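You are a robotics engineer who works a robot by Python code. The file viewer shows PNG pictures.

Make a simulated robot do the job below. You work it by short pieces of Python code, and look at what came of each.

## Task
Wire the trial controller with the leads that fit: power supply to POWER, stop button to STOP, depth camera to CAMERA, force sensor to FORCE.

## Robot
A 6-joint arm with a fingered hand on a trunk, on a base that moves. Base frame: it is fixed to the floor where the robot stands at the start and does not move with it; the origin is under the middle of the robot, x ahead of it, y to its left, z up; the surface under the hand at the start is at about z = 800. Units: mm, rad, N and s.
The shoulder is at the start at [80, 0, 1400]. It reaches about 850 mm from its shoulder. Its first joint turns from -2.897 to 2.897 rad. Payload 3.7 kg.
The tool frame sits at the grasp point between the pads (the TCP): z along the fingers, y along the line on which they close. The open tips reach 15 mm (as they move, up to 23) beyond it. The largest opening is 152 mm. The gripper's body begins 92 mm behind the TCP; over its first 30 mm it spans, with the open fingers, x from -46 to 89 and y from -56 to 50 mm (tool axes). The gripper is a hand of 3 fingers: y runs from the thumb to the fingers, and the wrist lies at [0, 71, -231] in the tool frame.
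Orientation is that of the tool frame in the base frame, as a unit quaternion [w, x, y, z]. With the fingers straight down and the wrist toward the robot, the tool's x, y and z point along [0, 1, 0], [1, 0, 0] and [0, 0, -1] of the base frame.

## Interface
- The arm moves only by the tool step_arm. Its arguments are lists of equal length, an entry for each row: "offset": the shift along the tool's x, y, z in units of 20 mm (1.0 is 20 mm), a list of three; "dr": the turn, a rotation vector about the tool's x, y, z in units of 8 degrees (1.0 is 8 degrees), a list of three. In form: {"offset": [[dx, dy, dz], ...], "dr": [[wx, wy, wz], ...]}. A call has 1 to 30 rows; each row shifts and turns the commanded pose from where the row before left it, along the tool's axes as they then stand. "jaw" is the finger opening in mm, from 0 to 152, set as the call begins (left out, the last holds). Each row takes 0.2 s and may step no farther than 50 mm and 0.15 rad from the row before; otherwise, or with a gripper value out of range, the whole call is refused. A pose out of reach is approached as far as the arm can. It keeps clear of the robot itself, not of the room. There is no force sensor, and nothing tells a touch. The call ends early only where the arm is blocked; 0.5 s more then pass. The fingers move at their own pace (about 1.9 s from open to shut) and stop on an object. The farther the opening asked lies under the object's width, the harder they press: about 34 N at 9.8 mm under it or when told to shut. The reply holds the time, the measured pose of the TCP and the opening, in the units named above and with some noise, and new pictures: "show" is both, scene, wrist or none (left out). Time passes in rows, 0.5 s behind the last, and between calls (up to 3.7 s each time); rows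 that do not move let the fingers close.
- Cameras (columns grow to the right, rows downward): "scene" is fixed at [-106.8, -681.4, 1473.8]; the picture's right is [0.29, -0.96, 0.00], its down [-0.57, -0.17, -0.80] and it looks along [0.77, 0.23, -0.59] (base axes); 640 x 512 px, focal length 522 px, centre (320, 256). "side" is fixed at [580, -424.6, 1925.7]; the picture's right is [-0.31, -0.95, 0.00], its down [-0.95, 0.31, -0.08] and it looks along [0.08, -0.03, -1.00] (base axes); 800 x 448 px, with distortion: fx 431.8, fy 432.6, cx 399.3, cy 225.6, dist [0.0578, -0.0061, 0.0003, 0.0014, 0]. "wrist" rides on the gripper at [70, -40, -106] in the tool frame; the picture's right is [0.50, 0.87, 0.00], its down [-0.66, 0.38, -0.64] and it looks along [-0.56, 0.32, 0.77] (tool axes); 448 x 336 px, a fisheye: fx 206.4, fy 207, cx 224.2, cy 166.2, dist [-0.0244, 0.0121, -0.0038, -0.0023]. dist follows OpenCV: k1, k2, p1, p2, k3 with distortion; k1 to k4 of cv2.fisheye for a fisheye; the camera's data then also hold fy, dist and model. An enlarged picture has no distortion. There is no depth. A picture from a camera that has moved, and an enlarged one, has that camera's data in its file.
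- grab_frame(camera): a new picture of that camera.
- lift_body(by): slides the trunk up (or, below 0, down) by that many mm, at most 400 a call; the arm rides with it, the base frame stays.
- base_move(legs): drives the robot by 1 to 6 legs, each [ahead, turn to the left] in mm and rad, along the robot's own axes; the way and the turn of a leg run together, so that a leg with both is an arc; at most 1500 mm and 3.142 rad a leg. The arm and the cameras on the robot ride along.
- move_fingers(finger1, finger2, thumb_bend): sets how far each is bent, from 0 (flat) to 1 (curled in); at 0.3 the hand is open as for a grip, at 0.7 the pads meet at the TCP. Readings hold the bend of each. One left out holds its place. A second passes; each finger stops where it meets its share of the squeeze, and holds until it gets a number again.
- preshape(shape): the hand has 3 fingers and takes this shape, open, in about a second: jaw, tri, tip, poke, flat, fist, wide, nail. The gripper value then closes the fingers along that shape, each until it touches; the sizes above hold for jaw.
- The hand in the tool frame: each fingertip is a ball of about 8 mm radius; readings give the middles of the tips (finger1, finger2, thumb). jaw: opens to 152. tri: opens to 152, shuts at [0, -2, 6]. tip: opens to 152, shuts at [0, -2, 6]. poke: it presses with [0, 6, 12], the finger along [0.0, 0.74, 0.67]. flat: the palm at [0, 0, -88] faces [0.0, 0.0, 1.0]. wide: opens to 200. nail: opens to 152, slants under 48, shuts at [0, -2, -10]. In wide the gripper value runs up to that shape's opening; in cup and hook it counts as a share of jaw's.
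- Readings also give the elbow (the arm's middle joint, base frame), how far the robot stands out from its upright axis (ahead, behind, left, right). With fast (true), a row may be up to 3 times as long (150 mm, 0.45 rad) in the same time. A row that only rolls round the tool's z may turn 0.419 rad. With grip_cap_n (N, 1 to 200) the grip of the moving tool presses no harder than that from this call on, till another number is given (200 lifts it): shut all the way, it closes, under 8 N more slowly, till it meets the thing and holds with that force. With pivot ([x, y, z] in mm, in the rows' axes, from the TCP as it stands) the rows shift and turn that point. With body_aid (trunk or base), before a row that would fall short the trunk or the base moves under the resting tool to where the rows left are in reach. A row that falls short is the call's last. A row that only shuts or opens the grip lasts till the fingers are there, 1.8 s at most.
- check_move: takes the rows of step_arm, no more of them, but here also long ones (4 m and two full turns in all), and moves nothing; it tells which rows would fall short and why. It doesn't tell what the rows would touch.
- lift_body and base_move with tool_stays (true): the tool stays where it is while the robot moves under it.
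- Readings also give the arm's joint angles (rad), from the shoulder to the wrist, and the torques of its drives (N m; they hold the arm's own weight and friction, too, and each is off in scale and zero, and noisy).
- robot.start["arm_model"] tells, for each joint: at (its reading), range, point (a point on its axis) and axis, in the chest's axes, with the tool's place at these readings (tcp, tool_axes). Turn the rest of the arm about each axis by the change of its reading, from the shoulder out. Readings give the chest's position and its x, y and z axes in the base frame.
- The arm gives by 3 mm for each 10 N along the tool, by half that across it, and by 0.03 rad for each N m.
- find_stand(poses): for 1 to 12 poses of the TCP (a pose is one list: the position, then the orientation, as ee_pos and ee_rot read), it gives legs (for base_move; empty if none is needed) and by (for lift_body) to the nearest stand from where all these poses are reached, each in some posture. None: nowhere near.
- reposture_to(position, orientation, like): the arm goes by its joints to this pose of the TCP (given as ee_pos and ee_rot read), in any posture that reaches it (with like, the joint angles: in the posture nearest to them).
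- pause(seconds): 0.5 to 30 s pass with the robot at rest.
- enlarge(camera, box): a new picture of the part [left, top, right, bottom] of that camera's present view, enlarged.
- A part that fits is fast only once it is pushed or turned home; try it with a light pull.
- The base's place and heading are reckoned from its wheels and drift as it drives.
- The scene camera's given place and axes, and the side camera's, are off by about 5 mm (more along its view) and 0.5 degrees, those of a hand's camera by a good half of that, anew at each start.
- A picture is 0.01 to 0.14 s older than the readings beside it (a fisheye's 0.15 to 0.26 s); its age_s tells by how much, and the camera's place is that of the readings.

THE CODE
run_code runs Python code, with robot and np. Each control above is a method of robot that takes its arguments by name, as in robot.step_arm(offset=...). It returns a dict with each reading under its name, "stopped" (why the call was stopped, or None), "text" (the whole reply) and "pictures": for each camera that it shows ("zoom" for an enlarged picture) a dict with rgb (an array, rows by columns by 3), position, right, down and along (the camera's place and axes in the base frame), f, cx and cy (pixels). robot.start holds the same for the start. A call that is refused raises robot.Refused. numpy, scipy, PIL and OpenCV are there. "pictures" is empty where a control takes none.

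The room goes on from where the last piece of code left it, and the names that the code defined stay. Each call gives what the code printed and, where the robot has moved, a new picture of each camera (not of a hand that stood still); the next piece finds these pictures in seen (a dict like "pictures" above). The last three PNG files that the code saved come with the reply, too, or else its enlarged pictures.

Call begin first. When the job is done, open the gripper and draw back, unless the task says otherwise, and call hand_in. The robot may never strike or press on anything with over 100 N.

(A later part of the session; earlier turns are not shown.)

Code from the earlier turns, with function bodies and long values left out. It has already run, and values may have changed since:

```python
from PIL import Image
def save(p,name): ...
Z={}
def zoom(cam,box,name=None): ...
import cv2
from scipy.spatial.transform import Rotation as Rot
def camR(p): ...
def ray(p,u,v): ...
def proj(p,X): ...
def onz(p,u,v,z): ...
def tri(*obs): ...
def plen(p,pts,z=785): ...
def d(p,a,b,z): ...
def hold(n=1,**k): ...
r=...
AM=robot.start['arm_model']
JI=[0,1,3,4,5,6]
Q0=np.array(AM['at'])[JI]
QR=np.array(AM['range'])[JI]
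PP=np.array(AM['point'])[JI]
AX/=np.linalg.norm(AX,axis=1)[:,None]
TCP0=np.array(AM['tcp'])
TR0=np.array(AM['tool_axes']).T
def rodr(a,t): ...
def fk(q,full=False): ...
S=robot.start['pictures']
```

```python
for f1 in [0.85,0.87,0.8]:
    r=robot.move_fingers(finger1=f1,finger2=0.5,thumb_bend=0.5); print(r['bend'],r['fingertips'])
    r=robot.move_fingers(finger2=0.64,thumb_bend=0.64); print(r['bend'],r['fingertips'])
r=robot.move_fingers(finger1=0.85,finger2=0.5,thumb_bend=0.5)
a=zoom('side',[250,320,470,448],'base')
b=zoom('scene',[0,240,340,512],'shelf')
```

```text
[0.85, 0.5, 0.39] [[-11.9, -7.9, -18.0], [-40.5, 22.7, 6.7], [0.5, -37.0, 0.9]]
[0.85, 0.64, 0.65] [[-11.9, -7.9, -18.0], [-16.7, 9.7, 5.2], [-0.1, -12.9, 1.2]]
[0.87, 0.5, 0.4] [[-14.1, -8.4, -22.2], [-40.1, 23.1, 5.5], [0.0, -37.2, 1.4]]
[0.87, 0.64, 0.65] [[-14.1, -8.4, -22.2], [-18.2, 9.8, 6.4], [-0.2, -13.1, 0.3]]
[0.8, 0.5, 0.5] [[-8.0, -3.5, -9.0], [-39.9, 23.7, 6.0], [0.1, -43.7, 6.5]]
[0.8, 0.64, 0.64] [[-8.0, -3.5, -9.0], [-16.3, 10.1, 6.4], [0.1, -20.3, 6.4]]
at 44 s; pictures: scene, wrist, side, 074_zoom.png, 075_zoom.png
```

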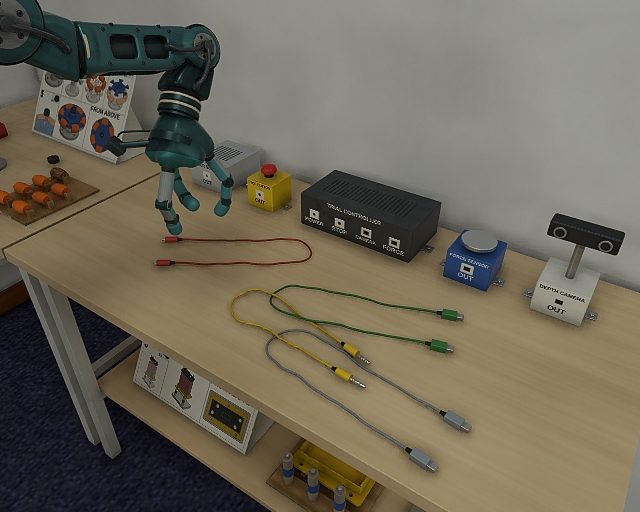

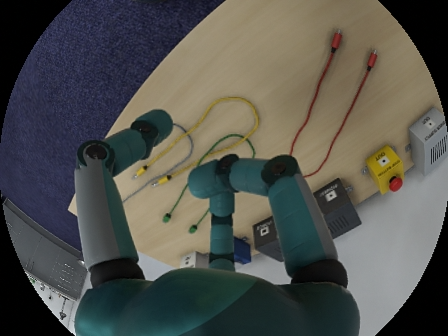

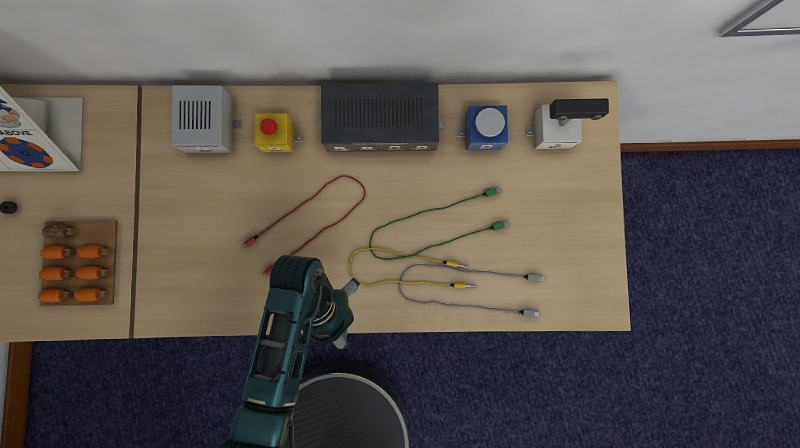

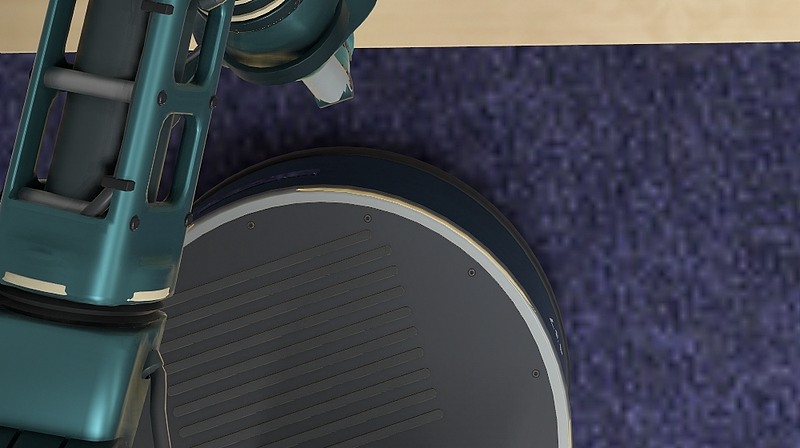

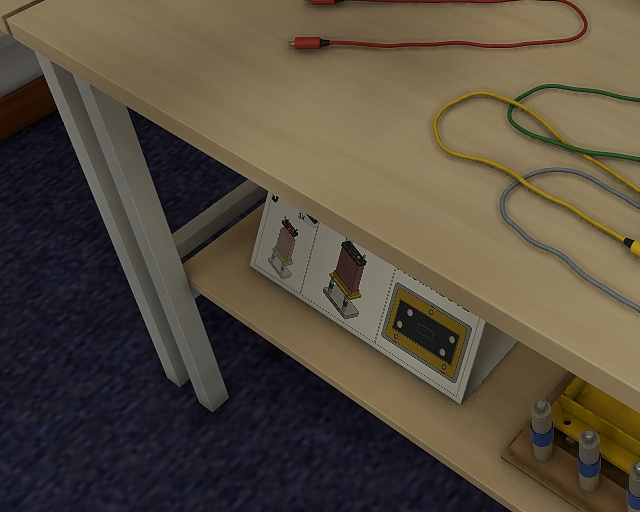

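```python
N=np.array([0.953,-0.303,0]);N/=np.linalg.norm(N);Zv=np.array([0,0,1.]);L=np.cross(Zv,N)
def ab(X): return np.array([X@N,X@L,X[2]])
p=Z['shelf']
print('foot',ab(onz(p,213,412,0)),ab(onz(p,228,400,0)),ab(onz(p,199,402,0)))
for z in [150,200,250,300,350,400]: print(z,ab(onz(p,188,277,z)),ab(onz(p,527,510,z)))
r=robot.move_fingers(finger1=0.5,finger2=0.5,thumb_bend=0.5)
for t in [0.7,0.8,0.9,1.0]:
    r=robot.move_fingers(thumb_bend=t); print(t,r['bend'],r['fingertips'])
zoom('scene',[130,140,250,236]);
r=robot.move_fingers(thumb_bend=0.5)
for t in [0.2,0.1,0.0]:
    r=robot.move_fingers(finger1=t); print(t,r['bend'],r['fingertips'])
r=robot.move_fingers(finger1=1.0,finger2=0.5,thumb_bend=0.5)
for t in [0.3,0.4,0.5,0.55,0.6,0.65,0.7]:
    r=robot.move_fingers(thumb_bend=t); print(t,r['bend'],r['fingertips'])
r=robot.move_fingers(finger2=0.64,thumb_bend=0.6)
zoom('scene',[130,140,250,236]);
```

```text
foot [512.15 377.1    0.  ] [540.61 374.72   0.  ] [510.86 411.63   0.  ]
150 [609.53 512.83 150.  ] [ 617.29 -206.55  150.  ]
200 [590.46 467.71 200.  ] [ 597.93 -224.5   200.  ]
250 [571.39 422.59 250.  ] [ 578.56 -242.45  250.  ]
300 [552.33 377.47 300.  ] [ 559.2  -260.39  300.  ]
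350 [533.26 332.35 350.  ] [ 539.84 -278.34  350.  ]
400 [514.19 287.24 400.  ] [ 520.48 -296.29  400.  ]
0.7 [0.5, 0.5, 0.7] [[40.1, 22.6, 5.9], [-40.4, 22.8, 6.3], [-0.8, -8.0, 6.2]]
0.8 [0.5, 0.5, 0.85] [[40.1, 22.6, 5.9], [-40.4, 22.8, 6.3], [0.8, 12.3, -11.8]]
0.9 [0.5, 0.5, 0.95] [[40.1, 22.6, 5.9], [-40.4, 22.8, 6.3], [0.5, 21.6, -26.2]]
1.0 [0.5, 0.5, 1.0] [[40.1, 22.6, 5.9], [-40.4, 22.8, 6.3], [-0.3, 29.6, -41.0]]
0.2 [0.2, 0.5, 0.5] [[83.1, 47.6, 0.9], [-40.4, 22.8, 6.3], [0.1, -45.7, 6.6]]
0.1 [0.1, 0.5, 0.43] [[92.8, 54.4, -7.1], [-40.4, 22.8, 6.3], [0.1, -45.7, 6.6]]
0.0 [0.03, 0.5, 0.42] [[99.4, 57.4, -13.0], [-40.4, 22.8, 6.3], [0.1, -45.7, 6.6]]
0.3 [0.92, 0.5, 0.3] [[-20.2, -10.9, -28.8], [-40.4, 22.8, 6.3], [-0.3, -86.0, 6.5]]
0.4 [1.0, 0.5, 0.32] [[-19.1, -11.3, -48.6], [-40.4, 22.8, 6.3], [0.7, -66.4, 5.4]]
0.5 [1.0, 0.5, 0.4] [[-19.1, -11.3, -48.6], [-40.4, 22.8, 6.3], [0.5, -36.9, -0.3]]
0.55 [1.0, 0.5, 0.56] [[-19.1, -11.3, -48.6], [-40.4, 22.8, 6.3], [-0.4, -28.0, -0.9]]
0.6 [1.0, 0.5, 0.62] [[-19.1, -11.3, -48.6], [-40.4, 22.8, 6.3], [0.4, -18.9, -0.2]]
0.65 [1.0, 0.5, 0.66] [[-19.1, -11.3, -48.6], [-40.4, 22.8, 6.3], [0.4, -11.1, 0.3]]
0.7 [1.0, 0.5, 0.73] [[-19.1, -11.3, -48.6], [-40.4, 22.8, 6.3], [-0.2, -2.2, 1.0]]
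at 64 s; pictures: scene, wrist, side, 082_zoom.png, 096_zoom.png
```

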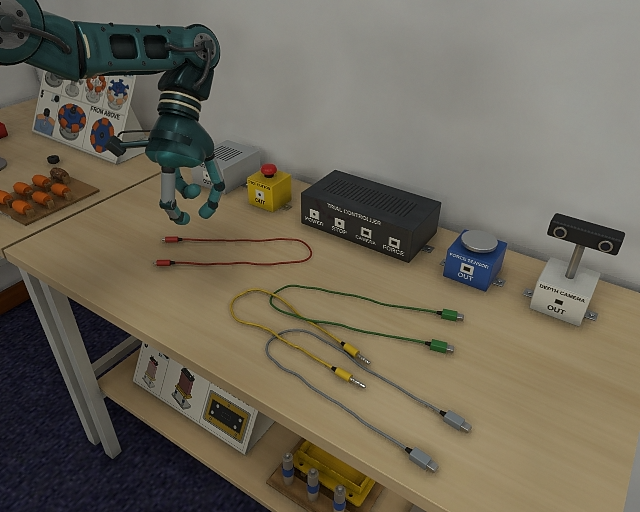

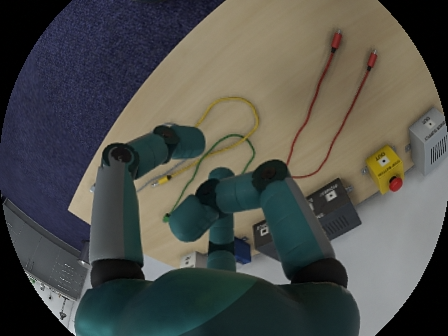

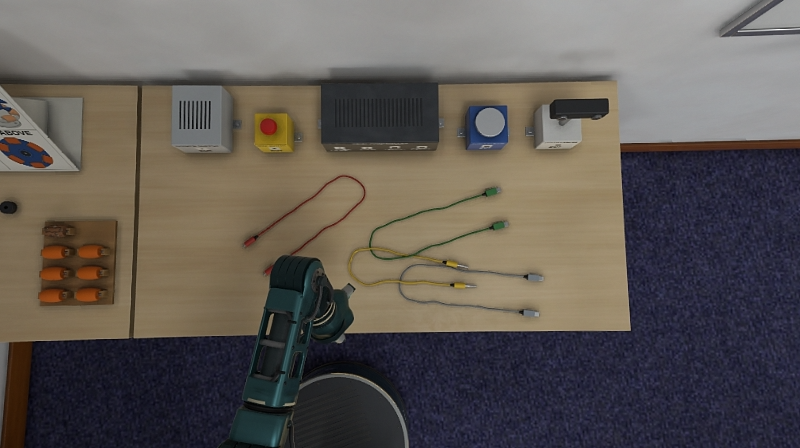

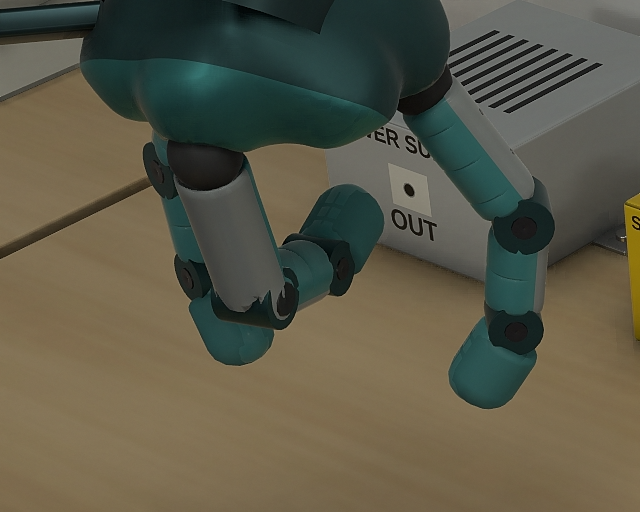

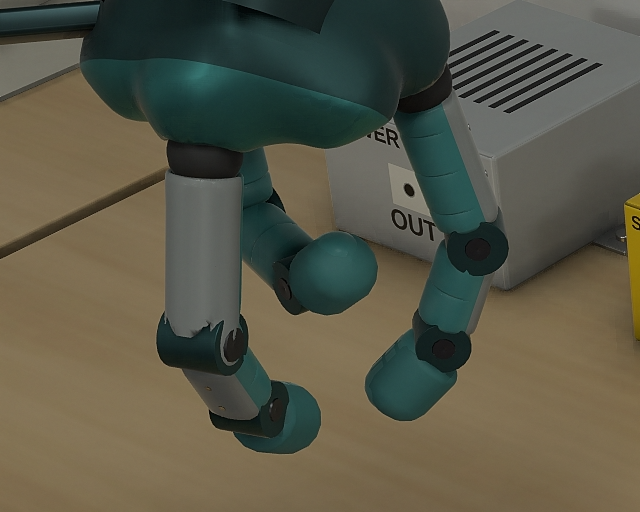

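```python
from scipy.optimize import least_squares
from scipy.spatial.transform import Slerp
ST={}
def upd(r):
    q=r['ee_rot']; ST['r']=r; ST['p']=np.array(r['ee_pos'],float); ST['R']=Rot.from_quat([q[1],q[2],q[3],q[0]]).as_matrix()
    ST['q']=np.array(r['joint angles'])[JI]; ST['cp']=np.array(r['chest position'],float); ST['cR']=np.array(r['chest axes'],float).T
    return r
def sync():
    ST['pc']=ST['p'].copy(); ST['Rc']=ST['R'].copy()
upd(r); sync()
def Rpin(yaw,tilt=40,roll=0):
    y=np.radians(yaw);t=np.radians(tilt)
    f=np.cos(y)*N+np.sin(y)*L; l=np.cross(Zv,f)
    R=np.array([l,np.cos(t)*f+np.sin(t)*Zv,np.sin(t)*f-np.cos(t)*Zv]).T
    return rodr(f,np.radians(roll))@R
def W(a,b,z): return a*N+b*L+z*Zv
def ik(p,R,q,cp=None,cR=None):
    cp=ST['cp'] if cp is None else cp; cR=ST['cR'] if cR is None else cR
    pt=cR.T@(p-cp);Rt=cR.T@R;q=q.copy()
    for it in range(60):
        pp,RR,pts,axs=fk(q,True)
        e=np.r_[pt-pp,300*Rot.from_matrix(Rt@RR.T).as_rotvec()]
        if np.linalg.norm(e)<0.02: break
        J=np.vstack([np.cross(axs,pp-pts).T,300*axs.T])
        dq=J.T@np.linalg.solve(J@J.T+25*np.eye(6),e)
        q=np.clip(q+dq*min(1,0.3/np.abs(dq).max()),QR[:,0]-0.004,QR[:,1]+0.004)
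    return q,np.linalg.norm(e)
def interp(p0,R0,p1,R1,v=25,w=0.1,piv=np.zeros(3)):
    rv=Rot.from_matrix(R0.T@R1).as_rotvec(); c0=p0+R0@piv;c1=p1+R1@piv
    n=int(max(1,np.ceil(np.linalg.norm(c1-c0)/v),np.ceil(np.linalg.norm(rv)/w)))
    out=[]
    for i in range(1,n+1):
        R=R0@Rot.from_rotvec(rv*i/n).as_matrix(); out.append((c0+(c1-c0)*i/n-R@piv,R))
    return out
def simpath(path,q=None,cp=None,cR=None):
    q=ST['q'] if q is None else q; worst=0;mm=9;ez=1e9;qs=[]
    cp=ST['cp'] if cp is None else cp
    for p,R in path:
        q,e=ik(p,R,q,cp,cR); worst=max(worst,e); qs.append(q)
        mm=min(mm,np.min(np.minimum(q-QR[:,0],QR[:,1]-q))); ez=min(ez,fk(q,True)[2][2][2]+cp[2])
    return worst,mm,ez,q
def runpath(path,**k):
    r=None
    for s in range(0,len(path),30):
        off=[];dr=[];p,R=ST['pc'],ST['Rc']
        for p1,R1 in path[s:s+30]:
            off.append((R.T@(p1-p)/20).tolist()); dr.append((Rot.from_matrix(R.T@R1).as_rotvec()/np.radians(8)).tolist()); p,R=p1,R1
        r=upd(robot.step_arm(offset=off,dr=dr,**k)); ST['pc'],ST['Rc']=p,R
        if r['stopped']:
            print('STOPPED',r['stopped']); sync(); raise RuntimeError('stopped')
    return r
def err():
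    return ab(ST['p']-ST['pc']),np.degrees(ab(Rot.from_matrix(ST['R']@ST['Rc'].T).as_rotvec()))
def mkpath(wps,v=25,w=0.1,piv=np.zeros(3)):
    p,R=ST['pc'],ST['Rc'];path=[]
    for p1,R1 in wps:
        path+=interp(p,R,p1,R1,v,w,piv);p,R=p1,R1
    return path
def go(wps,v=25,w=0.1,piv=np.zeros(3),quiet=False,force=False,**k):
    path=mkpath(wps,v,w,piv); worst,mm,ez,q=simpath(path)
    if (worst>1.5 or ez<900) and not force: raise RuntimeError(f'path bad worst {worst:.1f} margin {mm:.2f} elbow {ez:.0f} q {q}')
    r=runpath(path,**k)
    if not quiet: print('at',ab(ST['p']),'err',*err(),'q',ST['q'],'chest z',ST['cp'][2])
    return r
print(ab(ST['p']),ST['q'])
p0=ST['p'].copy()
wps=[(W(610,-100,1020),Rpin(10,40)),(W(560,-190,1020),Rpin(-60,40)),(W(480,-200,1020),Rpin(-110,40))]
for i in range(1,4): print(simpath(mkpath(wps[:i])))
wps=[(W(640,-100,960),Rpin(10,40)),(W(560,-190,960),Rpin(-60,40)),(W(500,-200,960),Rpin(-110,40))]
for i in range(1,4): print(simpath(mkpath(wps[:i])))
```

```text
[ 591.27 -100.26 1040.1 ] [ 0.48  1.33  0.07 -0.34 -2.01 -0.53]
(np.float64(941.8647861150599), np.float64(-0.0040000000000000036), np.float64(1383.2646645498726), array([ 0.54,  1.49,  0.03, -2.59, -2.01,  3.01]))
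(np.float64(995.6603168538045), np.float64(-0.0040000000000000036), np.float64(1383.2646645498726), array([ 1.03,  1.44,  0.03, -2.86, -2.01,  3.01]))
(np.float64(1048.5081157927564), np.float64(-0.0040000000000000036), np.float64(1354.668901664749), array([ 1.48,  1.34,  0.03, -2.87, -2.01,  3.01]))
(np.float64(991.9357391822153), np.float64(0.0268678440208987), np.float64(1324.1826391362845), array([ 0.5 ,  1.27,  0.39, -2.84, -1.88,  2.95]))
(np.float64(1029.8363815509595), np.float64(-0.0040000000000000036), np.float64(1314.9072721737546), array([ 1.03,  1.22,  0.39, -2.87, -1.88,  2.96]))
(np.float64(1085.2406004720776), np.float64(-0.0040000000000000036), np.float64(1278.628964359083), array([ 1.46,  1.11,  0.39, -2.87, -1.89,  2.95]))
at 64 s; pictures: none, as the robot has not moved
```

```python
def ik(p,R,q,cp=None,cR=None):
    cp=ST['cp'] if cp is None else cp; cR=ST['cR'] if cR is None else cR
    pt=cR.T@(p-cp);Rt=cR.T@R;q=q.copy()
    for it in range(40):
        pp,RR,pts,axs=fk(q,True)
        e=np.r_[pt-pp,300*Rot.from_matrix(Rt@RR.T).as_rotvec()]
        if np.linalg.norm(e)<0.02: break
        J=np.vstack([np.cross(axs,pp-pts).T,300*axs.T])
        dq=J.T@np.linalg.solve(J@J.T+25*np.eye(6),e)
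        q=q+dq*min(1,0.3/np.abs(dq).max()); q[2]=max(q[2],-0.05)
    return q,np.linalg.norm(e)
def marg(q): return np.min(np.minimum(q-QR[:,0],QR[:,1]-q))
def qseed(p,R,cp,cR):
    w=cR.T@(p+R@np.array([0,71,-231])-cp)-np.array([80,0,0]); j1=-np.arctan2(w[1],w[0])
    y=cR.T@R[:,0]; return np.array([j1,0.9,0.7,0,-1.5,np.angle(np.exp(1j*(-(np.arctan2(y[1],y[0])-np.pi/2)-j1)))])
def zrange(p,R,cp=None,cR=None,m=0.08):
    cp=(ST['cp'] if cp is None else cp).copy(); cR=ST['cR'] if cR is None else cR; ok=[]
    for z in np.arange(1000,1480,10):
        cp[2]=z;q,e=ik(p,R,qseed(p,R,cp,cR),cp,cR)
        if e<0.5 and marg(q)>m and fk(q,True)[2][2][2]+z>930: ok.append(z)
    return (min(ok),max(ok)) if ok else None
def go(wps,v=25,w=0.1,piv=np.zeros(3),quiet=False,force=False,**k):
    path=mkpath(wps,v,w,piv); worst,mm,ez,q=simpath(path)
    if (worst>1.5 or ez<900 or mm<0.0) and not force: raise RuntimeError(f'path bad worst {worst:.1f} margin {mm:.2f} elbow {ez:.0f} q {q}')
    r=runpath(path,**k)
    if not quiet: print('at',ab(ST['p']),'err',*err(),'q',ST['q'],'chest z',ST['cp'][2])
    return r
for wp in [(W(640,-100,960),Rpin(10,40)),(W(600,-190,950),Rpin(-60,40)),(W(520,-200,950),Rpin(-110,40))]:
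    print(zrange(*wp))
wps=[(W(640,-100,990),Rpin(10,25)),(W(640,-100,950),Rpin(10,40)),(W(600,-190,950),Rpin(-60,40)),(W(520,-200,950),Rpin(-110,40))]
for i in range(1,5): print(simpath(mkpath(wps[:i])))
cpx=W(250,70,1200);cRx=np.array([N,L,Zv]).T
for b in [281,96,-73,-145,-216]:
    print(b,zrange(W(955,b,815),Rpin(0,40),cpx,cRx),zrange(W(900,b,815),Rpin(0,40),cpx,cRx))
print(zrange(W(730,160,790),Rpin(125,40),cpx,cRx),zrange(W(660,110,790),Rpin(125,40),cpx,cRx),zrange(W(663,-380,790),Rpin(-95,40),cpx,cRx))
```

```text
(np.int64(1380), np.int64(1470))
(np.int64(1370), np.int64(1470))
(np.int64(1370), np.int64(1470))
(np.float64(1124.1445710857329), np.float64(-11.662052174852315), np.float64(1056.5101574557493), array([ 0.47, 13.83,  0.18, -6.25, -3.04,  5.95]))
(np.float64(1124.1445710857329), np.float64(-11.662052174852315), np.float64(1056.5101574557493), array([ 0.6 , 13.2 ,  1.18, -6.28, -1.81,  5.82]))
(np.float64(1124.1445710857329), np.float64(-11.662052174852315), np.float64(1056.5101574557493), array([ 0.58, 13.21,  1.16, -6.28, -1.8 ,  7.06]))
(np.float64(1124.1445710857329), np.float64(-11.662052174852315), np.float64(1056.5101574557493), array([ 0.59, 13.21,  1.16, -6.28, -1.8 ,  7.92]))
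281 (np.int64(1120), np.int64(1240)) (np.int64(1200), np.int64(1350))
96 (np.int64(1190), np.int64(1330)) (np.int64(1250), np.int64(1410))
-73 (np.int64(1160), np.int64(1290)) (np.int64(1230), np.int64(1380))
-145 (np.int64(1120), np.int64(1230)) (np.int64(1200), np.int64(1340))
-216 (np.int64(1000), np.int64(1110)) (np.int64(1150), np.int64(1280))
(np.int64(1240), np.int64(1410)) (np.int64(1280), np.int64(1470)) (np.int64(1210), np.int64(1360))
at 64 s; pictures: none, as the robot has not moved
```

```python
def quat(R):
    q=Rot.from_matrix(R).as_quat(); return [float(q[3]),float(q[0]),float(q[1]),float(q[2])]
def q7(q): return [float(q[0]),float(q[1]),0.0]+[float(x) for x in q[2:]]
def repost(p,R):
    q,e=ik(p,R,qseed(p,R,ST['cp'],ST['cR'])); print('like',q,e,marg(q))
    assert e<0.5 and marg(q)>0
    r=upd(robot.reposture_to(position=p.tolist(),orientation=quat(R),like=q7(q))); ST['pc']=p.copy();ST['Rc']=R.copy()
    print('at',ab(ST['p']),'err',*err(),'q',ST['q'],r['stopped'],ST['cp']); return r
r=robot.move_fingers(finger1=0.5,finger2=0.5,thumb_bend=0.5)
r=upd(robot.move_fingers(thumb_bend=1.0))
repost(W(640,-100,960),Rpin(0,40))
print(ab(ST['cp']+ST['cR']@fk(ST['q'])[0]))
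r=go([(W(600,-190,950),Rpin(-60,40)),(W(540,-200,950),Rpin(-110,40))])
print(r['text'])
```

```text
like [ 0.57  0.61  1.25  0.   -1.86 -0.26] 0.0002855156718976744 0.14518533092529773
at [ 640.54 -100.75  959.7 ] err [ 0.54 -0.75 -0.3 ] [0.14 0.01 0.11] q [ 0.57  0.62  1.24  0.   -1.86 -0.26] None [  -0.1   -0.9 1401. ]
[ 640.63 -101.1   960.43]
at [ 541.06 -199.43  950.1 ] err [1.06 0.57 0.1 ] [-0.01 -0.03  0.05] q [ 0.57  0.71  1.02  0.   -1.73  1.65] chest z 1401.0
clock: 73.4
ee_pos: [455.2, -354.0, 950.1]
ee_rot: [0.324, 0.89, -0.303, -0.11]
finger_gap: 45.9
shape: fingers
bend: [0.5, 0.5, 1.0]
fingertips: [[40.0, 23.4, 6.2], [-39.5, 23.0, 5.8], [0.5, 28.5, -40.1]]
joint angles: [0.574, 0.712, 0.0, 1.016, 0.0, -1.728, 1.653]
joint torques: [0.23, 16.53, -0.54, 6.03, -0.22, 0.04, -0.07]
elbow: [289.0, -136.3, 1165.4]
joints allow a turn about the tool's z of: [1.396, -0.524]
trunk travel left (down, up): [-760.0, 80.0]
robot x, y, heading: [-2.2, 3.2, 0.001]
stands out: [603.0, 268.0, 304.0, 411.0]
chest position: [0.2, -0.9, 1401.0]
chest axes: [[1.0, 0.0, -0.0001], [0.0, 1.0, 0.0], [0.0001, 0.0, 1.0]]
at 73 s; pictures: scene, wrist, side
```

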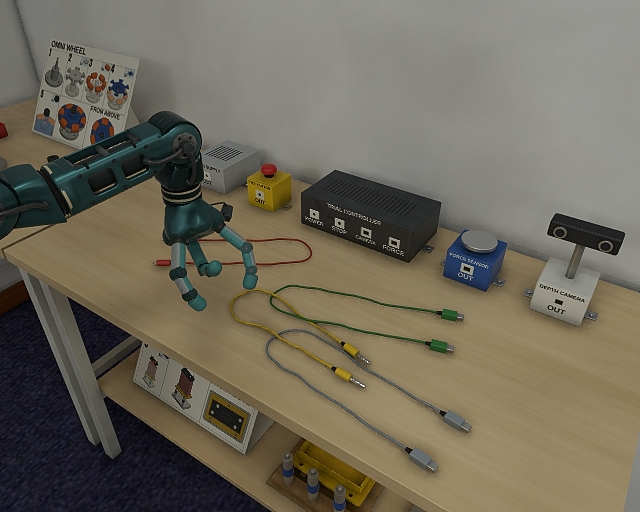

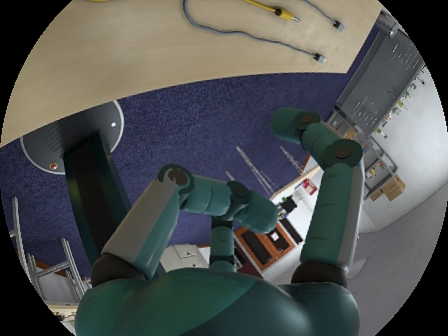

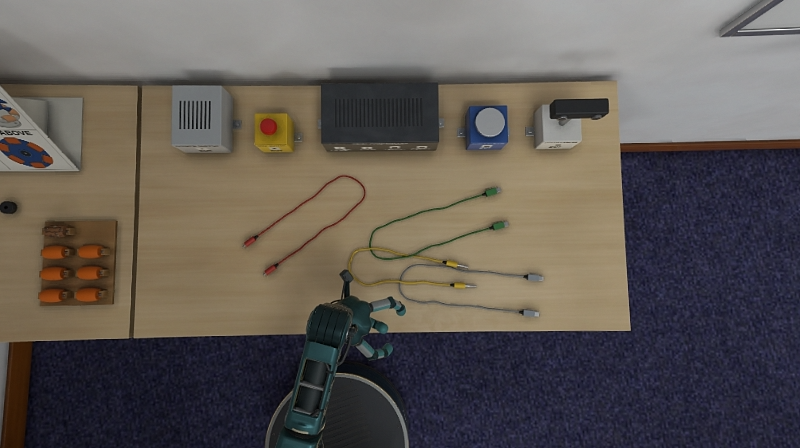

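```python
r=go([(W(600,-100,960),Rpin(10,40))])
def drive(a,b,hd=None):
    x,y,h=ST['r']['robot x, y, heading']; T=W(a,b,0); hd=np.arctan2(N[1],N[0]) if hd is None else hd
    dx,dy=T[0]-x,T[1]-y; h1=np.arctan2(dy,dx); return [[0,float(h1-h)],[float(np.hypot(dx,dy)),0],[0,float(hd-h1)]]
legs=drive(245,70); print(legs)
r=upd(robot.base_move(legs=legs)); sync(); print(r['text']); print(ab(ST['cp']),ab(ST['p']))
```

```text
at [601.24 -99.61 959.2 ] err [ 1.24  0.39 -0.8 ] [ 0.23 -0.05 -0.05] q [ 0.62  0.51  1.42  0.   -1.94 -0.49] chest z 1401.0
[[0, -0.0427244532194417], [257.1164862096167, 0], [0, -0.26611175571086965]]
clock: 81.8
ee_pos: [698.4, -442.6, 959.3]
ee_rot: [0.289, 0.796, 0.501, 0.182]
finger_gap: 45.9
shape: fingers
bend: [0.5, 0.5, 1.0]
fingertips: [[40.0, 23.4, 6.2], [-39.5, 23.0, 5.8], [0.5, 28.5, -40.1]]
joint angles: [0.621, 0.511, 0.0, 1.426, 0.0, -1.937, -0.487]
joint torques: [0.43, 14.17, -0.79, 5.05, 0.04, 0.34, -0.09]
elbow: [457.6, -197.6, 1121.8]
trunk travel left (down, up): [-761.0, 79.0]
robot x, y, heading: [267.6, -10.4, -0.312]
stands out: [582.0, 268.0, 304.0, 350.0]
chest position: [266.2, -13.0, 1401.0]
chest axes: [[0.9516, -0.3072, 0.0], [0.3072, 0.9516, 0.0001], [0.0, -0.0001, 1.0]]
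[ 257.63   68.27 1401.  ] [ 799.68 -210.18  959.3 ]
at 82 s; pictures: scene, wrist, side
```

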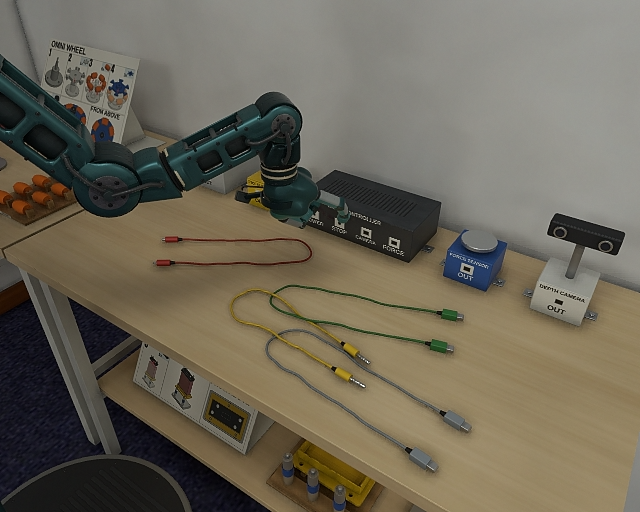

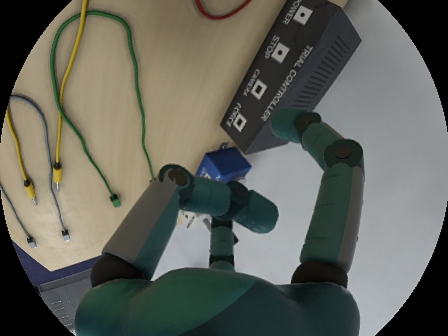

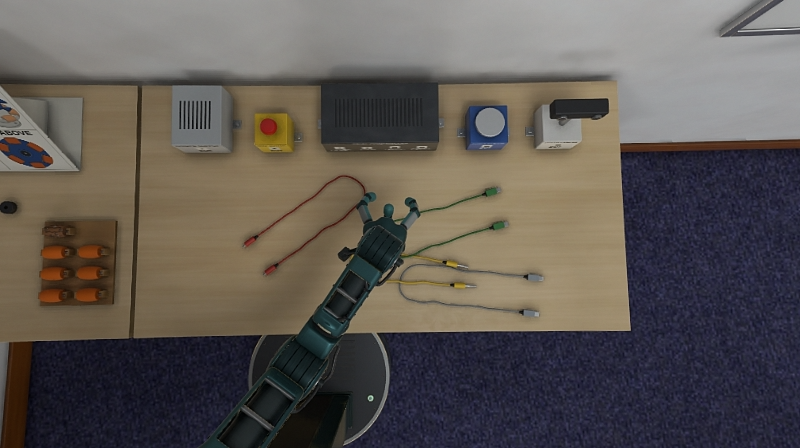

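```python
SIZE={'scene':(640,512),'side':(800,448),'wrist':(448,336)}
def grab(cam):
    return robot.grab_frame(camera=cam)['pictures'][cam]
def look(cam,X,mag=6,base=None):
    base=base or grab(cam); u,v=proj(base,X); w,h=SIZE[cam]; bw,bh=w/mag,h/mag
    l=int(round(np.clip(u-bw/2,0,w-bw))); t=int(round(np.clip(v-bh/2,0,h-bh)))
    return robot.enlarge(camera=cam,box=[l,t,min(w,int(l+round(bw))),min(h,int(t+round(bh)))])['pictures']['zoom']
SOCK={'POWER':np.array([907.79,-365.05,814.06]),'STOP':np.array([885.57,-433.48,814.81]),'CAM':np.array([864.09,-501.66,815.31]),'FORCE':np.array([842.44,-570.,815.78]),'FS':np.array([792.36,-729.69,816.14]),'DC':np.array([737.27,-904.03,817.28]),'PS':np.array([1014.35,-27.73,811.8]),'SB':np.array([958.35,-204.17,813.31])}
w0=grab('wrist'); print({a:b for a,b in w0.items() if a!='rgb'})
z1=look('wrist',SOCK['STOP'],6,w0); print({a:b for a,b in z1.items() if a!='rgb'},z1['rgb'].shape,proj(z1,SOCK['STOP']))
z2=look('wrist',SOCK['CAM'],3,w0); print({a:b for a,b in z2.items() if a!='rgb'},proj(z2,SOCK['CAM']))
for i in range(4):
    w1=grab('wrist'); r=hold(1); print(w1['position'],w1['along'].round(4).tolist(),r['ee_pos'],r['ee_rot'])
```

```text
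{'position': array([ 637.8, -336.9, 1014.3]), 'right': array([0.81, 0.16, 0.56]), 'down': array([-0.39, -0.55,  0.74]), 'along': array([ 0.43, -0.82, -0.38]), 'f': 206.4, 'cx': 224.2, 'cy': 166.2, 'fy': 207.0, 'dist': array([-0.02,  0.01, -0.  , -0.  ]), 'model': 'fisheye', 'age_s': 0.215}
{'position': array([ 637.8, -336.9, 1014.3]), 'right': array([0.81, 0.16, 0.56]), 'down': array([-0.39, -0.55,  0.74]), 'along': array([ 0.43, -0.82, -0.38]), 'f': 854.2, 'cx': -58.1, 'cy': 898.9, 'age_s': 0.215} (448, 448, 3) [188.08 270.32]
{'position': array([ 637.8, -336.9, 1014.3]), 'right': array([0.81, 0.16, 0.56]), 'down': array([-0.39, -0.55,  0.74]), 'along': array([ 0.43, -0.82, -0.38]), 'f': 459.3, 'cx': 125.9, 'cy': 488.5, 'age_s': 0.215} [195.82 270.75]
[ 637.8 -336.9 1014.3] [0.4253, -0.8205, -0.382] [698.3, -442.7, 959.5] [0.288, 0.796, 0.5, 0.183]
[ 637.7 -337.  1014.4] [0.4253, -0.8205, -0.3819] [698.4, -442.8, 959.4] [0.288, 0.796, 0.5, 0.183]
[ 637.8 -337.1 1014.4] [0.4251, -0.8206, -0.3818] [698.4, -442.8, 959.4] [0.288, 0.796, 0.5, 0.182]
[ 637.8 -337.1 1014.4] [0.4251, -0.8207, -0.3819] [698.3, -442.8, 959.4] [0.288, 0.796, 0.5, 0.182]
at 83 s; pictures: scene, wrist, side, 107_zoom.png, 108_zoom.png
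```

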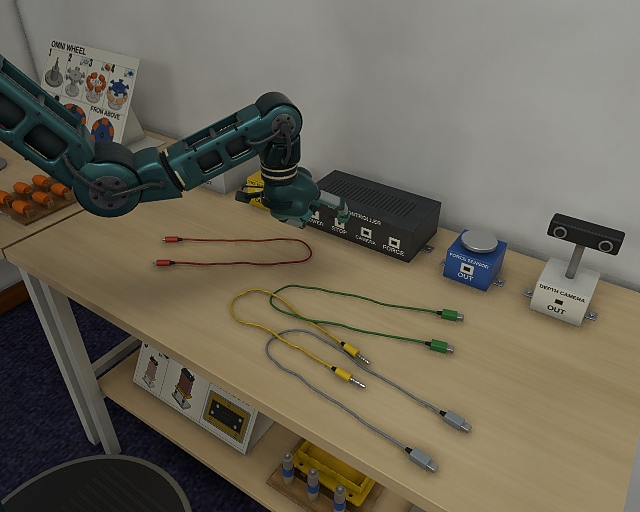

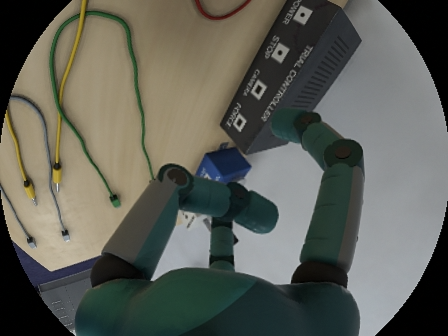

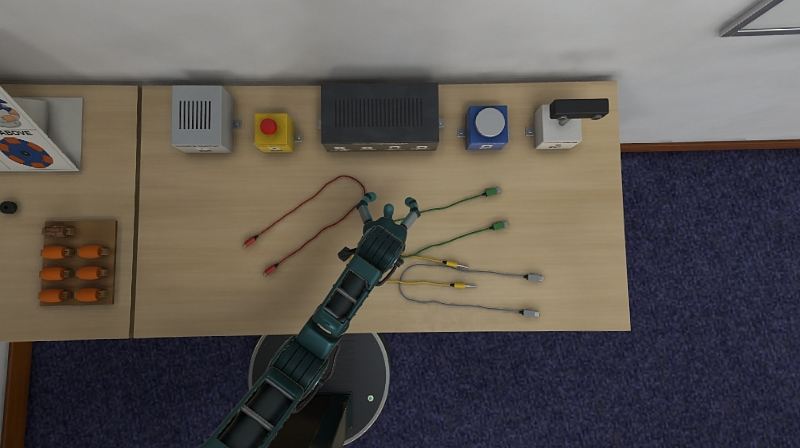

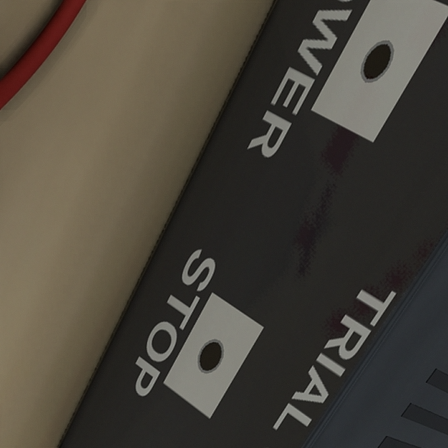

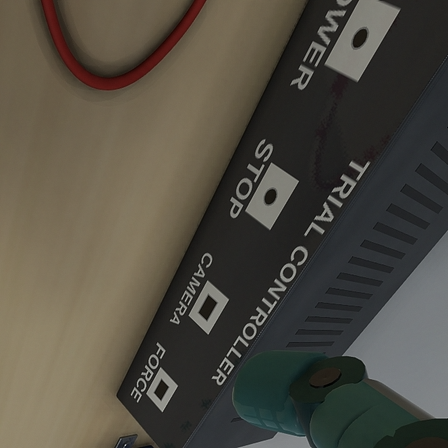

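```python
def trunk(z,stay=True):
    by=float(z-ST['cp'][2])
    r=upd(robot.lift_body(by=by,tool_stays=True) if stay else robot.lift_body(by=by))
    if not stay: sync()
    print('trunk',ST['cp'][2],r['stopped'],'err',*err()); return r
def gosmart(p,R,v=25,w=0.1,**k):
    # choose a trunk height that suits the present pose, the way and the goal
    path=mkpath([(p,R)],v,w); best=None
    for z in np.arange(1100,1475,10):
        cp=ST['cp'].copy();cp[2]=z
        q0,e0=ik(ST['pc'],ST['Rc'],ST['q']+np.array([0,-0.1,0.2,0,0,0]),cp)
        if e0>0.5 or marg(q0)<0.03 or q0[2]<0.42: continue
        worst=0;mm=9;q=q0;ok=True
        for pp,RR in path:
            q,e=ik(pp,RR,q,cp)
            if e>0.5 or marg(q)<0.05 or q[2]<0.45 or fk(q,True)[2][2][2]+z<930: ok=False;break
        if ok:
            c=abs(z-ST['cp'][2])
            if best is None or c<best[0]: best=(c,z)
    if best is None: raise RuntimeError('no trunk height')
    if best[0]>6: trunk(best[1]+np.sign(best[1]-ST['cp'][2])*0)
    return go([(p,R)],v,w,**k)
VIEWS=[]
def collect(names,mag=5):
    w0=grab('wrist')
    for n in names:
        u,v=proj(w0,SOCK[n]); c=camR(w0)@(SOCK[n]-w0['position'])
        if 15<u<433 and 15<v<300 and c[2]/np.linalg.norm(c)>0.55:
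            VIEWS.append((n,look('wrist',SOCK[n],mag,w0),len(POSES)))
    POSES.append(dict(p=ST['p'].copy(),R=ST['R'].copy(),q=ST['q'].copy(),w=w0))
POSES=[]
allS=['PS','SB','POWER','STOP','CAM','FORCE','FS']
gosmart(W(830,-180,900),Rpin(10,40)); collect(allS,4)
gosmart(W(850,-100,870),Rpin(0,40)); collect(allS,4)
gosmart(W(850,-10,870),Rpin(-10,40)); collect(allS,4)
print([(n,i) for n,_,i in VIEWS])
```

```text
at [ 829.76 -180.05  900.6 ] err [-0.24 -0.05  0.6 ] [ 0.03 -0.02  0.23] q [ 0.58  0.58  1.09  0.   -1.66 -0.77] chest z 1401.0
at [ 849.42 -101.29  871.9 ] err [-0.58 -1.29  1.9 ] [-0.24  0.03 -0.03] q [ 0.38  0.47  1.15 -0.   -1.63 -0.39] chest z 1401.3
at [849.12  -9.57 869.1 ] err [-0.88  0.43 -0.9 ] [-0.29 -0.08 -0.26] q [ 0.14  0.38  1.3  -0.   -1.68  0.03] chest z 1400.6
[('POWER', 0), ('STOP', 0), ('CAM', 0), ('FORCE', 0), ('FS', 0), ('POWER', 1), ('STOP', 1), ('CAM', 1), ('FORCE', 1), ('FS', 1), ('SB', 2), ('POWER', 2), ('STOP', 2), ('CAM', 2), ('FORCE', 2), ('FS', 2)]
at 87 s; pictures: scene, wrist, side, 137_zoom.png, 138_zoom.png, 139_zoom.png
```

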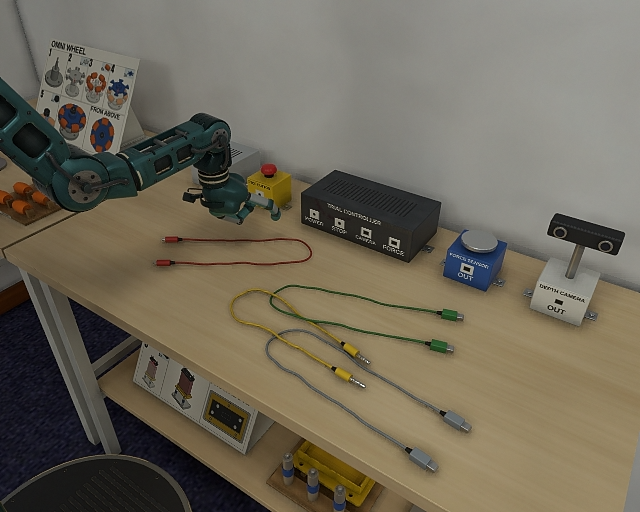

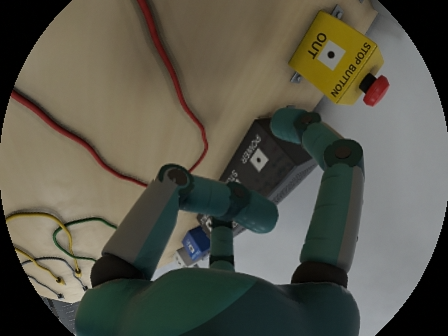

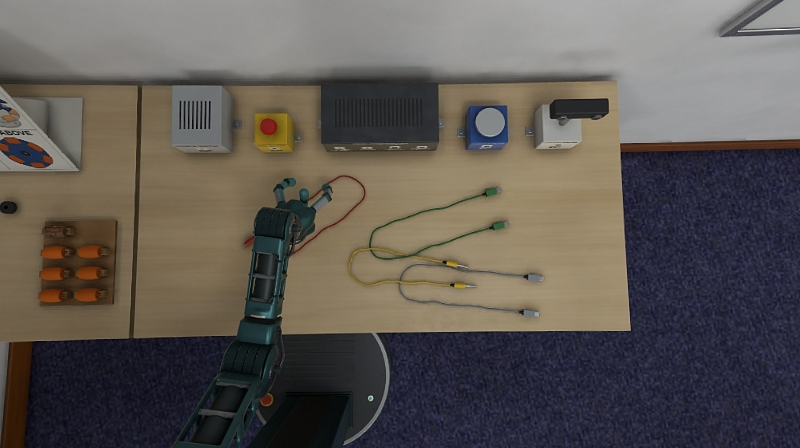

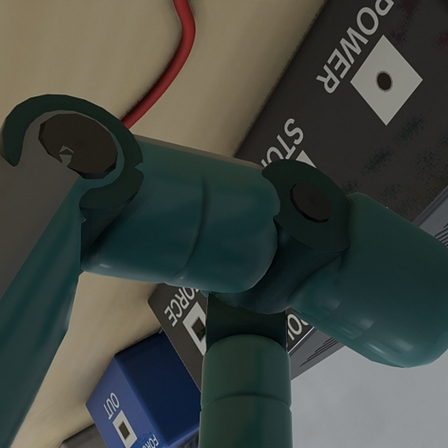

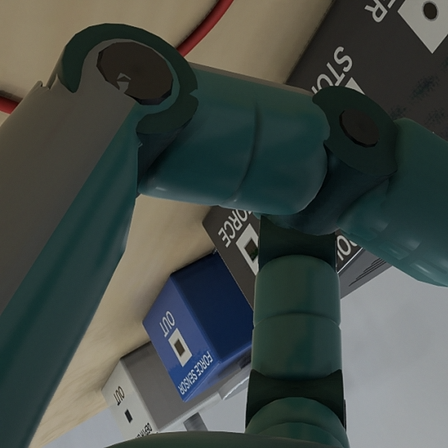

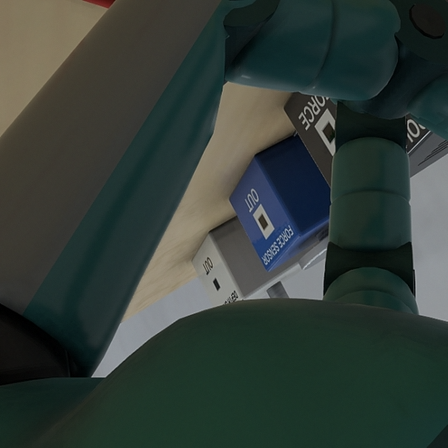

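```python
plan=[(W(850,100,880),Rpin(15,40)),(W(850,230,870),Rpin(0,40)),(W(830,170,900),Rpin(35,30,10)),(W(840,30,880),Rpin(40,45,-10)),
      (W(850,-130,880),Rpin(45,40)),(W(830,-250,880),Rpin(35,45,10)),(W(800,-200,930),Rpin(20,30,-15)),(W(880,-150,850),Rpin(15,45))]
for p,R in plan:
    try:
        gosmart(p,R); collect(allS,4)
    except RuntimeError as e: print('skip',ab(p),e)
print([(n,i) for n,_,i in VIEWS])
```

```text
at [847.78  99.24 881.8 ] err [-2.22 -0.76  1.8 ] [-0.05 -0.04 -0.05] q [-0.02  0.37  1.37  0.   -1.74 -0.24] chest z 1400.6
at [847.46 230.3  868.  ] err [-2.54  0.3  -2.  ] [-0.16  0.15 -0.07] q [-0.38  0.46  1.16 -0.   -1.63  0.37] chest z 1400.1
trunk 1408.5 None err [-2.61 -0.14 -1.9 ] [0.02 0.1  0.17]
at [825.45 169.16 898.5 ] err [-4.55 -0.84 -1.5 ] [0.21 0.14 0.08] q [-0.08  0.54  1.14  0.07 -1.93 -0.54] chest z 1408.4
at [837.47  31.01 880.3 ] err [-2.53  1.01  0.3 ] [-0.01  0.29  0.34] q [ 0.21  0.3   1.38 -0.04 -1.5  -0.92] chest z 1408.4
at [ 846.32 -131.13  876.4 ] err [-3.68 -1.13 -3.6 ] [-0.01  0.07  0.08] q [ 0.54  0.83  0.46  0.   -1.29 -1.33] chest z 1408.4
skip [ 830. -250.  880.] no trunk height
at [ 797.61 -201.71  929.1 ] err [-2.39 -1.71 -0.9 ] [-0.09 -0.11 -0.25] q [ 0.53  0.48  1.34 -0.3  -1.73 -0.92] chest z 1408.4
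trunk 1404.2 None err [-2.04 -1.81 -0.7 ] [-0.09 -0.11 -0.25]
at [ 880.9  -152.46  849.4 ] err [ 0.9  -2.46 -0.6 ] [-0.22  0.01 -0.26] q [ 0.52  0.8   0.4   0.06 -1.13 -0.8 ] chest z 1402.8
[('POWER', 0), ('STOP', 0), ('CAM', 0), ('FORCE', 0), ('FS', 0), ('POWER', 1), ('STOP', 1), ('CAM', 1), ('FORCE', 1), ('FS', 1), ('SB', 2), ('POWER', 2), ('STOP', 2), ('CAM', 2), ('FORCE', 2), ('FS', 2), ('PS', 3), ('SB', 3), ('POWER', 3), ('STOP', 3), ('CAM', 3), ('FORCE', 3), ('FS', 3), ('PS', 4), ('SB', 4), ('POWER', 4), ('STOP', 4), ('CAM', 4), ('FORCE', 4), ('FS', 4), ('PS', 5), ('SB', 5), ('POWER', 5), ('STOP', 5), ('CAM', 5), ('FORCE', 5), ('PS', 6), ('SB', 6), ('POWER', 6), ('STOP', 6), ('CAM', 6), ('FORCE', 6), ('PS', 7), ('SB', 7), ('POWER', 7), ('STOP', 7), ('CAM', 7), ('FORCE', 7), ('FS', 7), ('POWER', 8), ('STOP', 8), ('CAM', 8), ('FORCE', 8), ('FS', 8), ('POWER', 9), ('STOP', 9), ('CAM', 9), ('FORCE', 9), ('FS', 9)]
at 101 s; pictures: scene, wrist, side, 197_zoom.png, 198_zoom.png, 199_zoom.png
```

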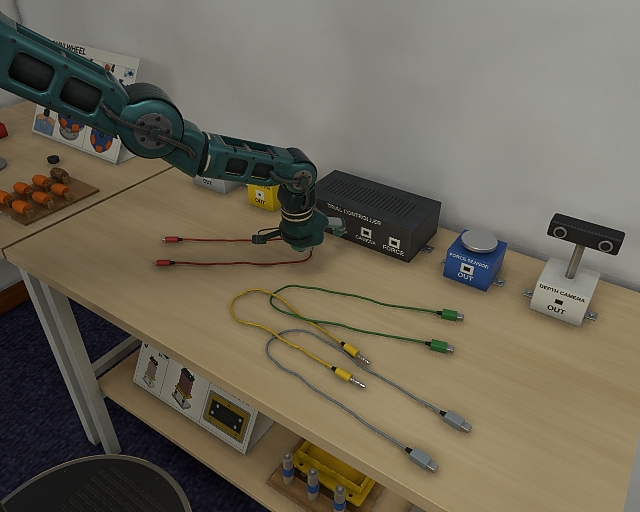

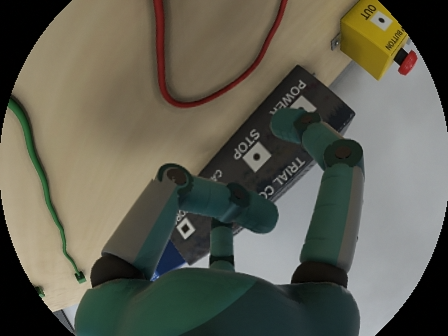

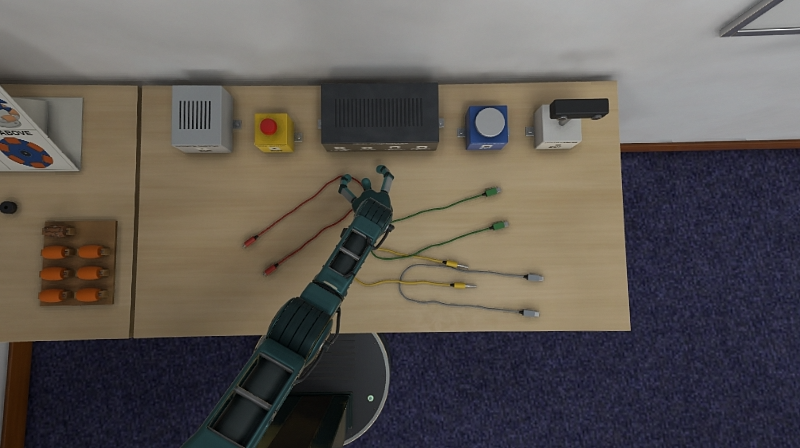

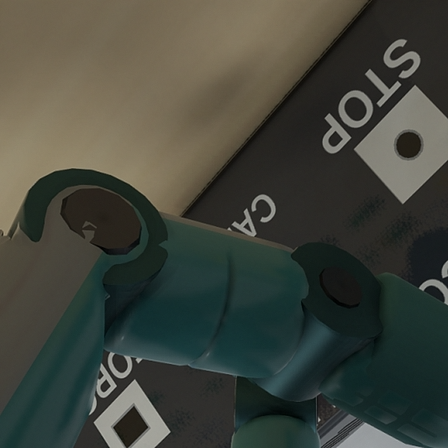

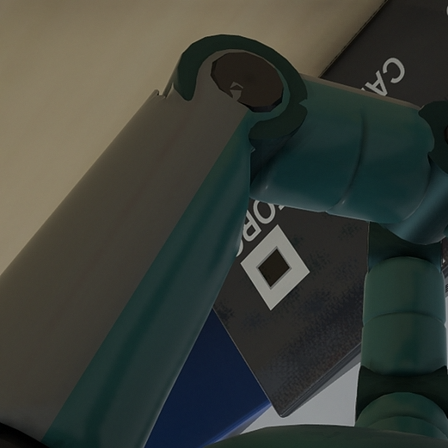

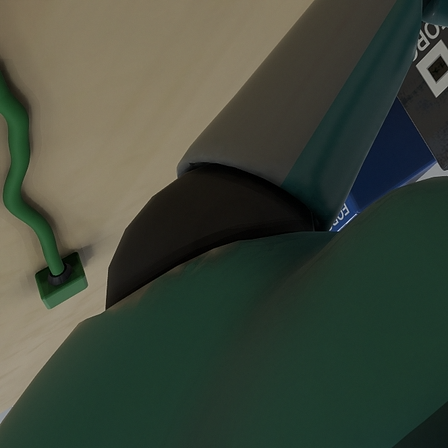

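```python
from PIL import ImageDraw
def rect(p,X,half=45,s=5,e1=None,e2=None,interp_=cv2.INTER_LINEAR):
    e1=-L if e1 is None else e1; e2=-Zv if e2 is None else e2
    hx,hy=(half,half) if np.isscalar(half) else half
    nx,ny=int(2*hx*s),int(2*hy*s); gx=(np.arange(nx)-(nx-1)/2)/s; gy=(np.arange(ny)-(ny-1)/2)/s
    P=X[None,None]+gx[None,:,None]*e1+gy[:,None,None]*e2
    uv=proj(p,P.reshape(-1,3)).reshape(ny,nx,2).astype(np.float32)
    img=cv2.remap(p['rgb'],uv[...,0]-PIXOFF,uv[...,1]-PIXOFF,interp_)
    return img,lambda x,y: X+(x-(nx-1)/2)/s*e1+(y-(ny-1)/2)/s*e2
PIXOFF=0.5
def findhole(p,X,name,half=34,s=6):
    img,back=rect(p,X,half,s); g=cv2.GaussianBlur(img.astype(np.float32).mean(2),(0,0),1.0)
    n=g.shape[0]; k=int(26*s)|1; yy,xx=(np.mgrid[:k,:k]-k//2)/s
    if name in('POWER','PS'): hole=xx**2+yy**2<2.9**2
    elif name in('STOP','SB'): hole=xx**2+yy**2<3.4**2
    else: hole=(abs(xx)<6.4)&(abs(yy)<4.8)
    T=np.where(hole,0,1).astype(np.float32); c=int(2*s); T=T[c:-c,c:-c]
    m=cv2.matchTemplate(g,T,cv2.TM_CCOEFF_NORMED); _,sc,_,(x,y)=cv2.minMaxLoc(m); x+=T.shape[0]//2;y+=T.shape[0]//2
    Y,Xg=np.mgrid[:n,:n]; dx=(Xg-x)/s;dy=(Y-y)/s
    if name in('POWER','PS','STOP','SB'): reg=dx**2+dy**2<6.5**2; ring=(dx**2+dy**2>6.5**2)&(dx**2+dy**2<9**2)
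    else: reg=(abs(dx)<9.3)&(abs(dy)<8); ring=(abs(dx)<11)&(abs(dy)<10)&~reg
    hi=np.median(g[ring]);lo=np.median(g[dx**2+dy**2<1.8**2]); wgt=np.clip(((hi-g)/(hi-lo+1e-6)-0.1)/0.8,0,1)*reg
    cx=(wgt*Xg).sum()/(wgt.sum()+1e-9);cy=(wgt*Y).sum()/(wgt.sum()+1e-9)
    sx=np.sqrt((wgt*(Xg-cx)**2).sum()/(wgt.sum()+1e-9))/s; sy=np.sqrt((wgt*(Y-cy)**2).sum()/(wgt.sum()+1e-9))/s
    return dict(sc=sc,X=back(cx,cy),uv=proj(p,back(cx,cy)),img=img,xy=(cx,cy),area=wgt.sum()/s**2,sx=sx,sy=sy,rs=g[ring].std()/(hi-lo+1e-6))
DET=[]
sheet=Image.new('RGB',(1400,140*5))
for i,(n,p,k) in enumerate(VIEWS):
    h=findhole(p,SOCK[n],n); good=h['sc']>0.8 and h['rs']<0.08
    if good:
        im=Image.fromarray(h['img']);dd=ImageDraw.Draw(im);x,y=h['xy'];dd.line([x-30,y,x+30,y],fill='red',width=2);dd.line([x,y-30,x,y+30],fill='red',width=2)
        im=im.resize((140,140));ImageDraw.Draw(im).text((2,2),f'{n} {k}',fill='cyan'); j=len(DET); sheet.paste(im,(140*(j%10),140*(j//10)))
        DET.append((n,p,k,h['uv'])); print(n,k,round(h['sc'],2),ab(h['X']-SOCK[n]),round(h['area'],1),round(h['sx'],2),round(h['sy'],2))
sheet.save('sheet.png')
```

```text
SB 2 0.88 [  0.   -19.63  23.18] 50.3 2.05 2.0
SB 5 0.85 [  0.   -16.12  23.27] 48.2 1.99 1.97
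at 101 s; pictures: sheet.png
```

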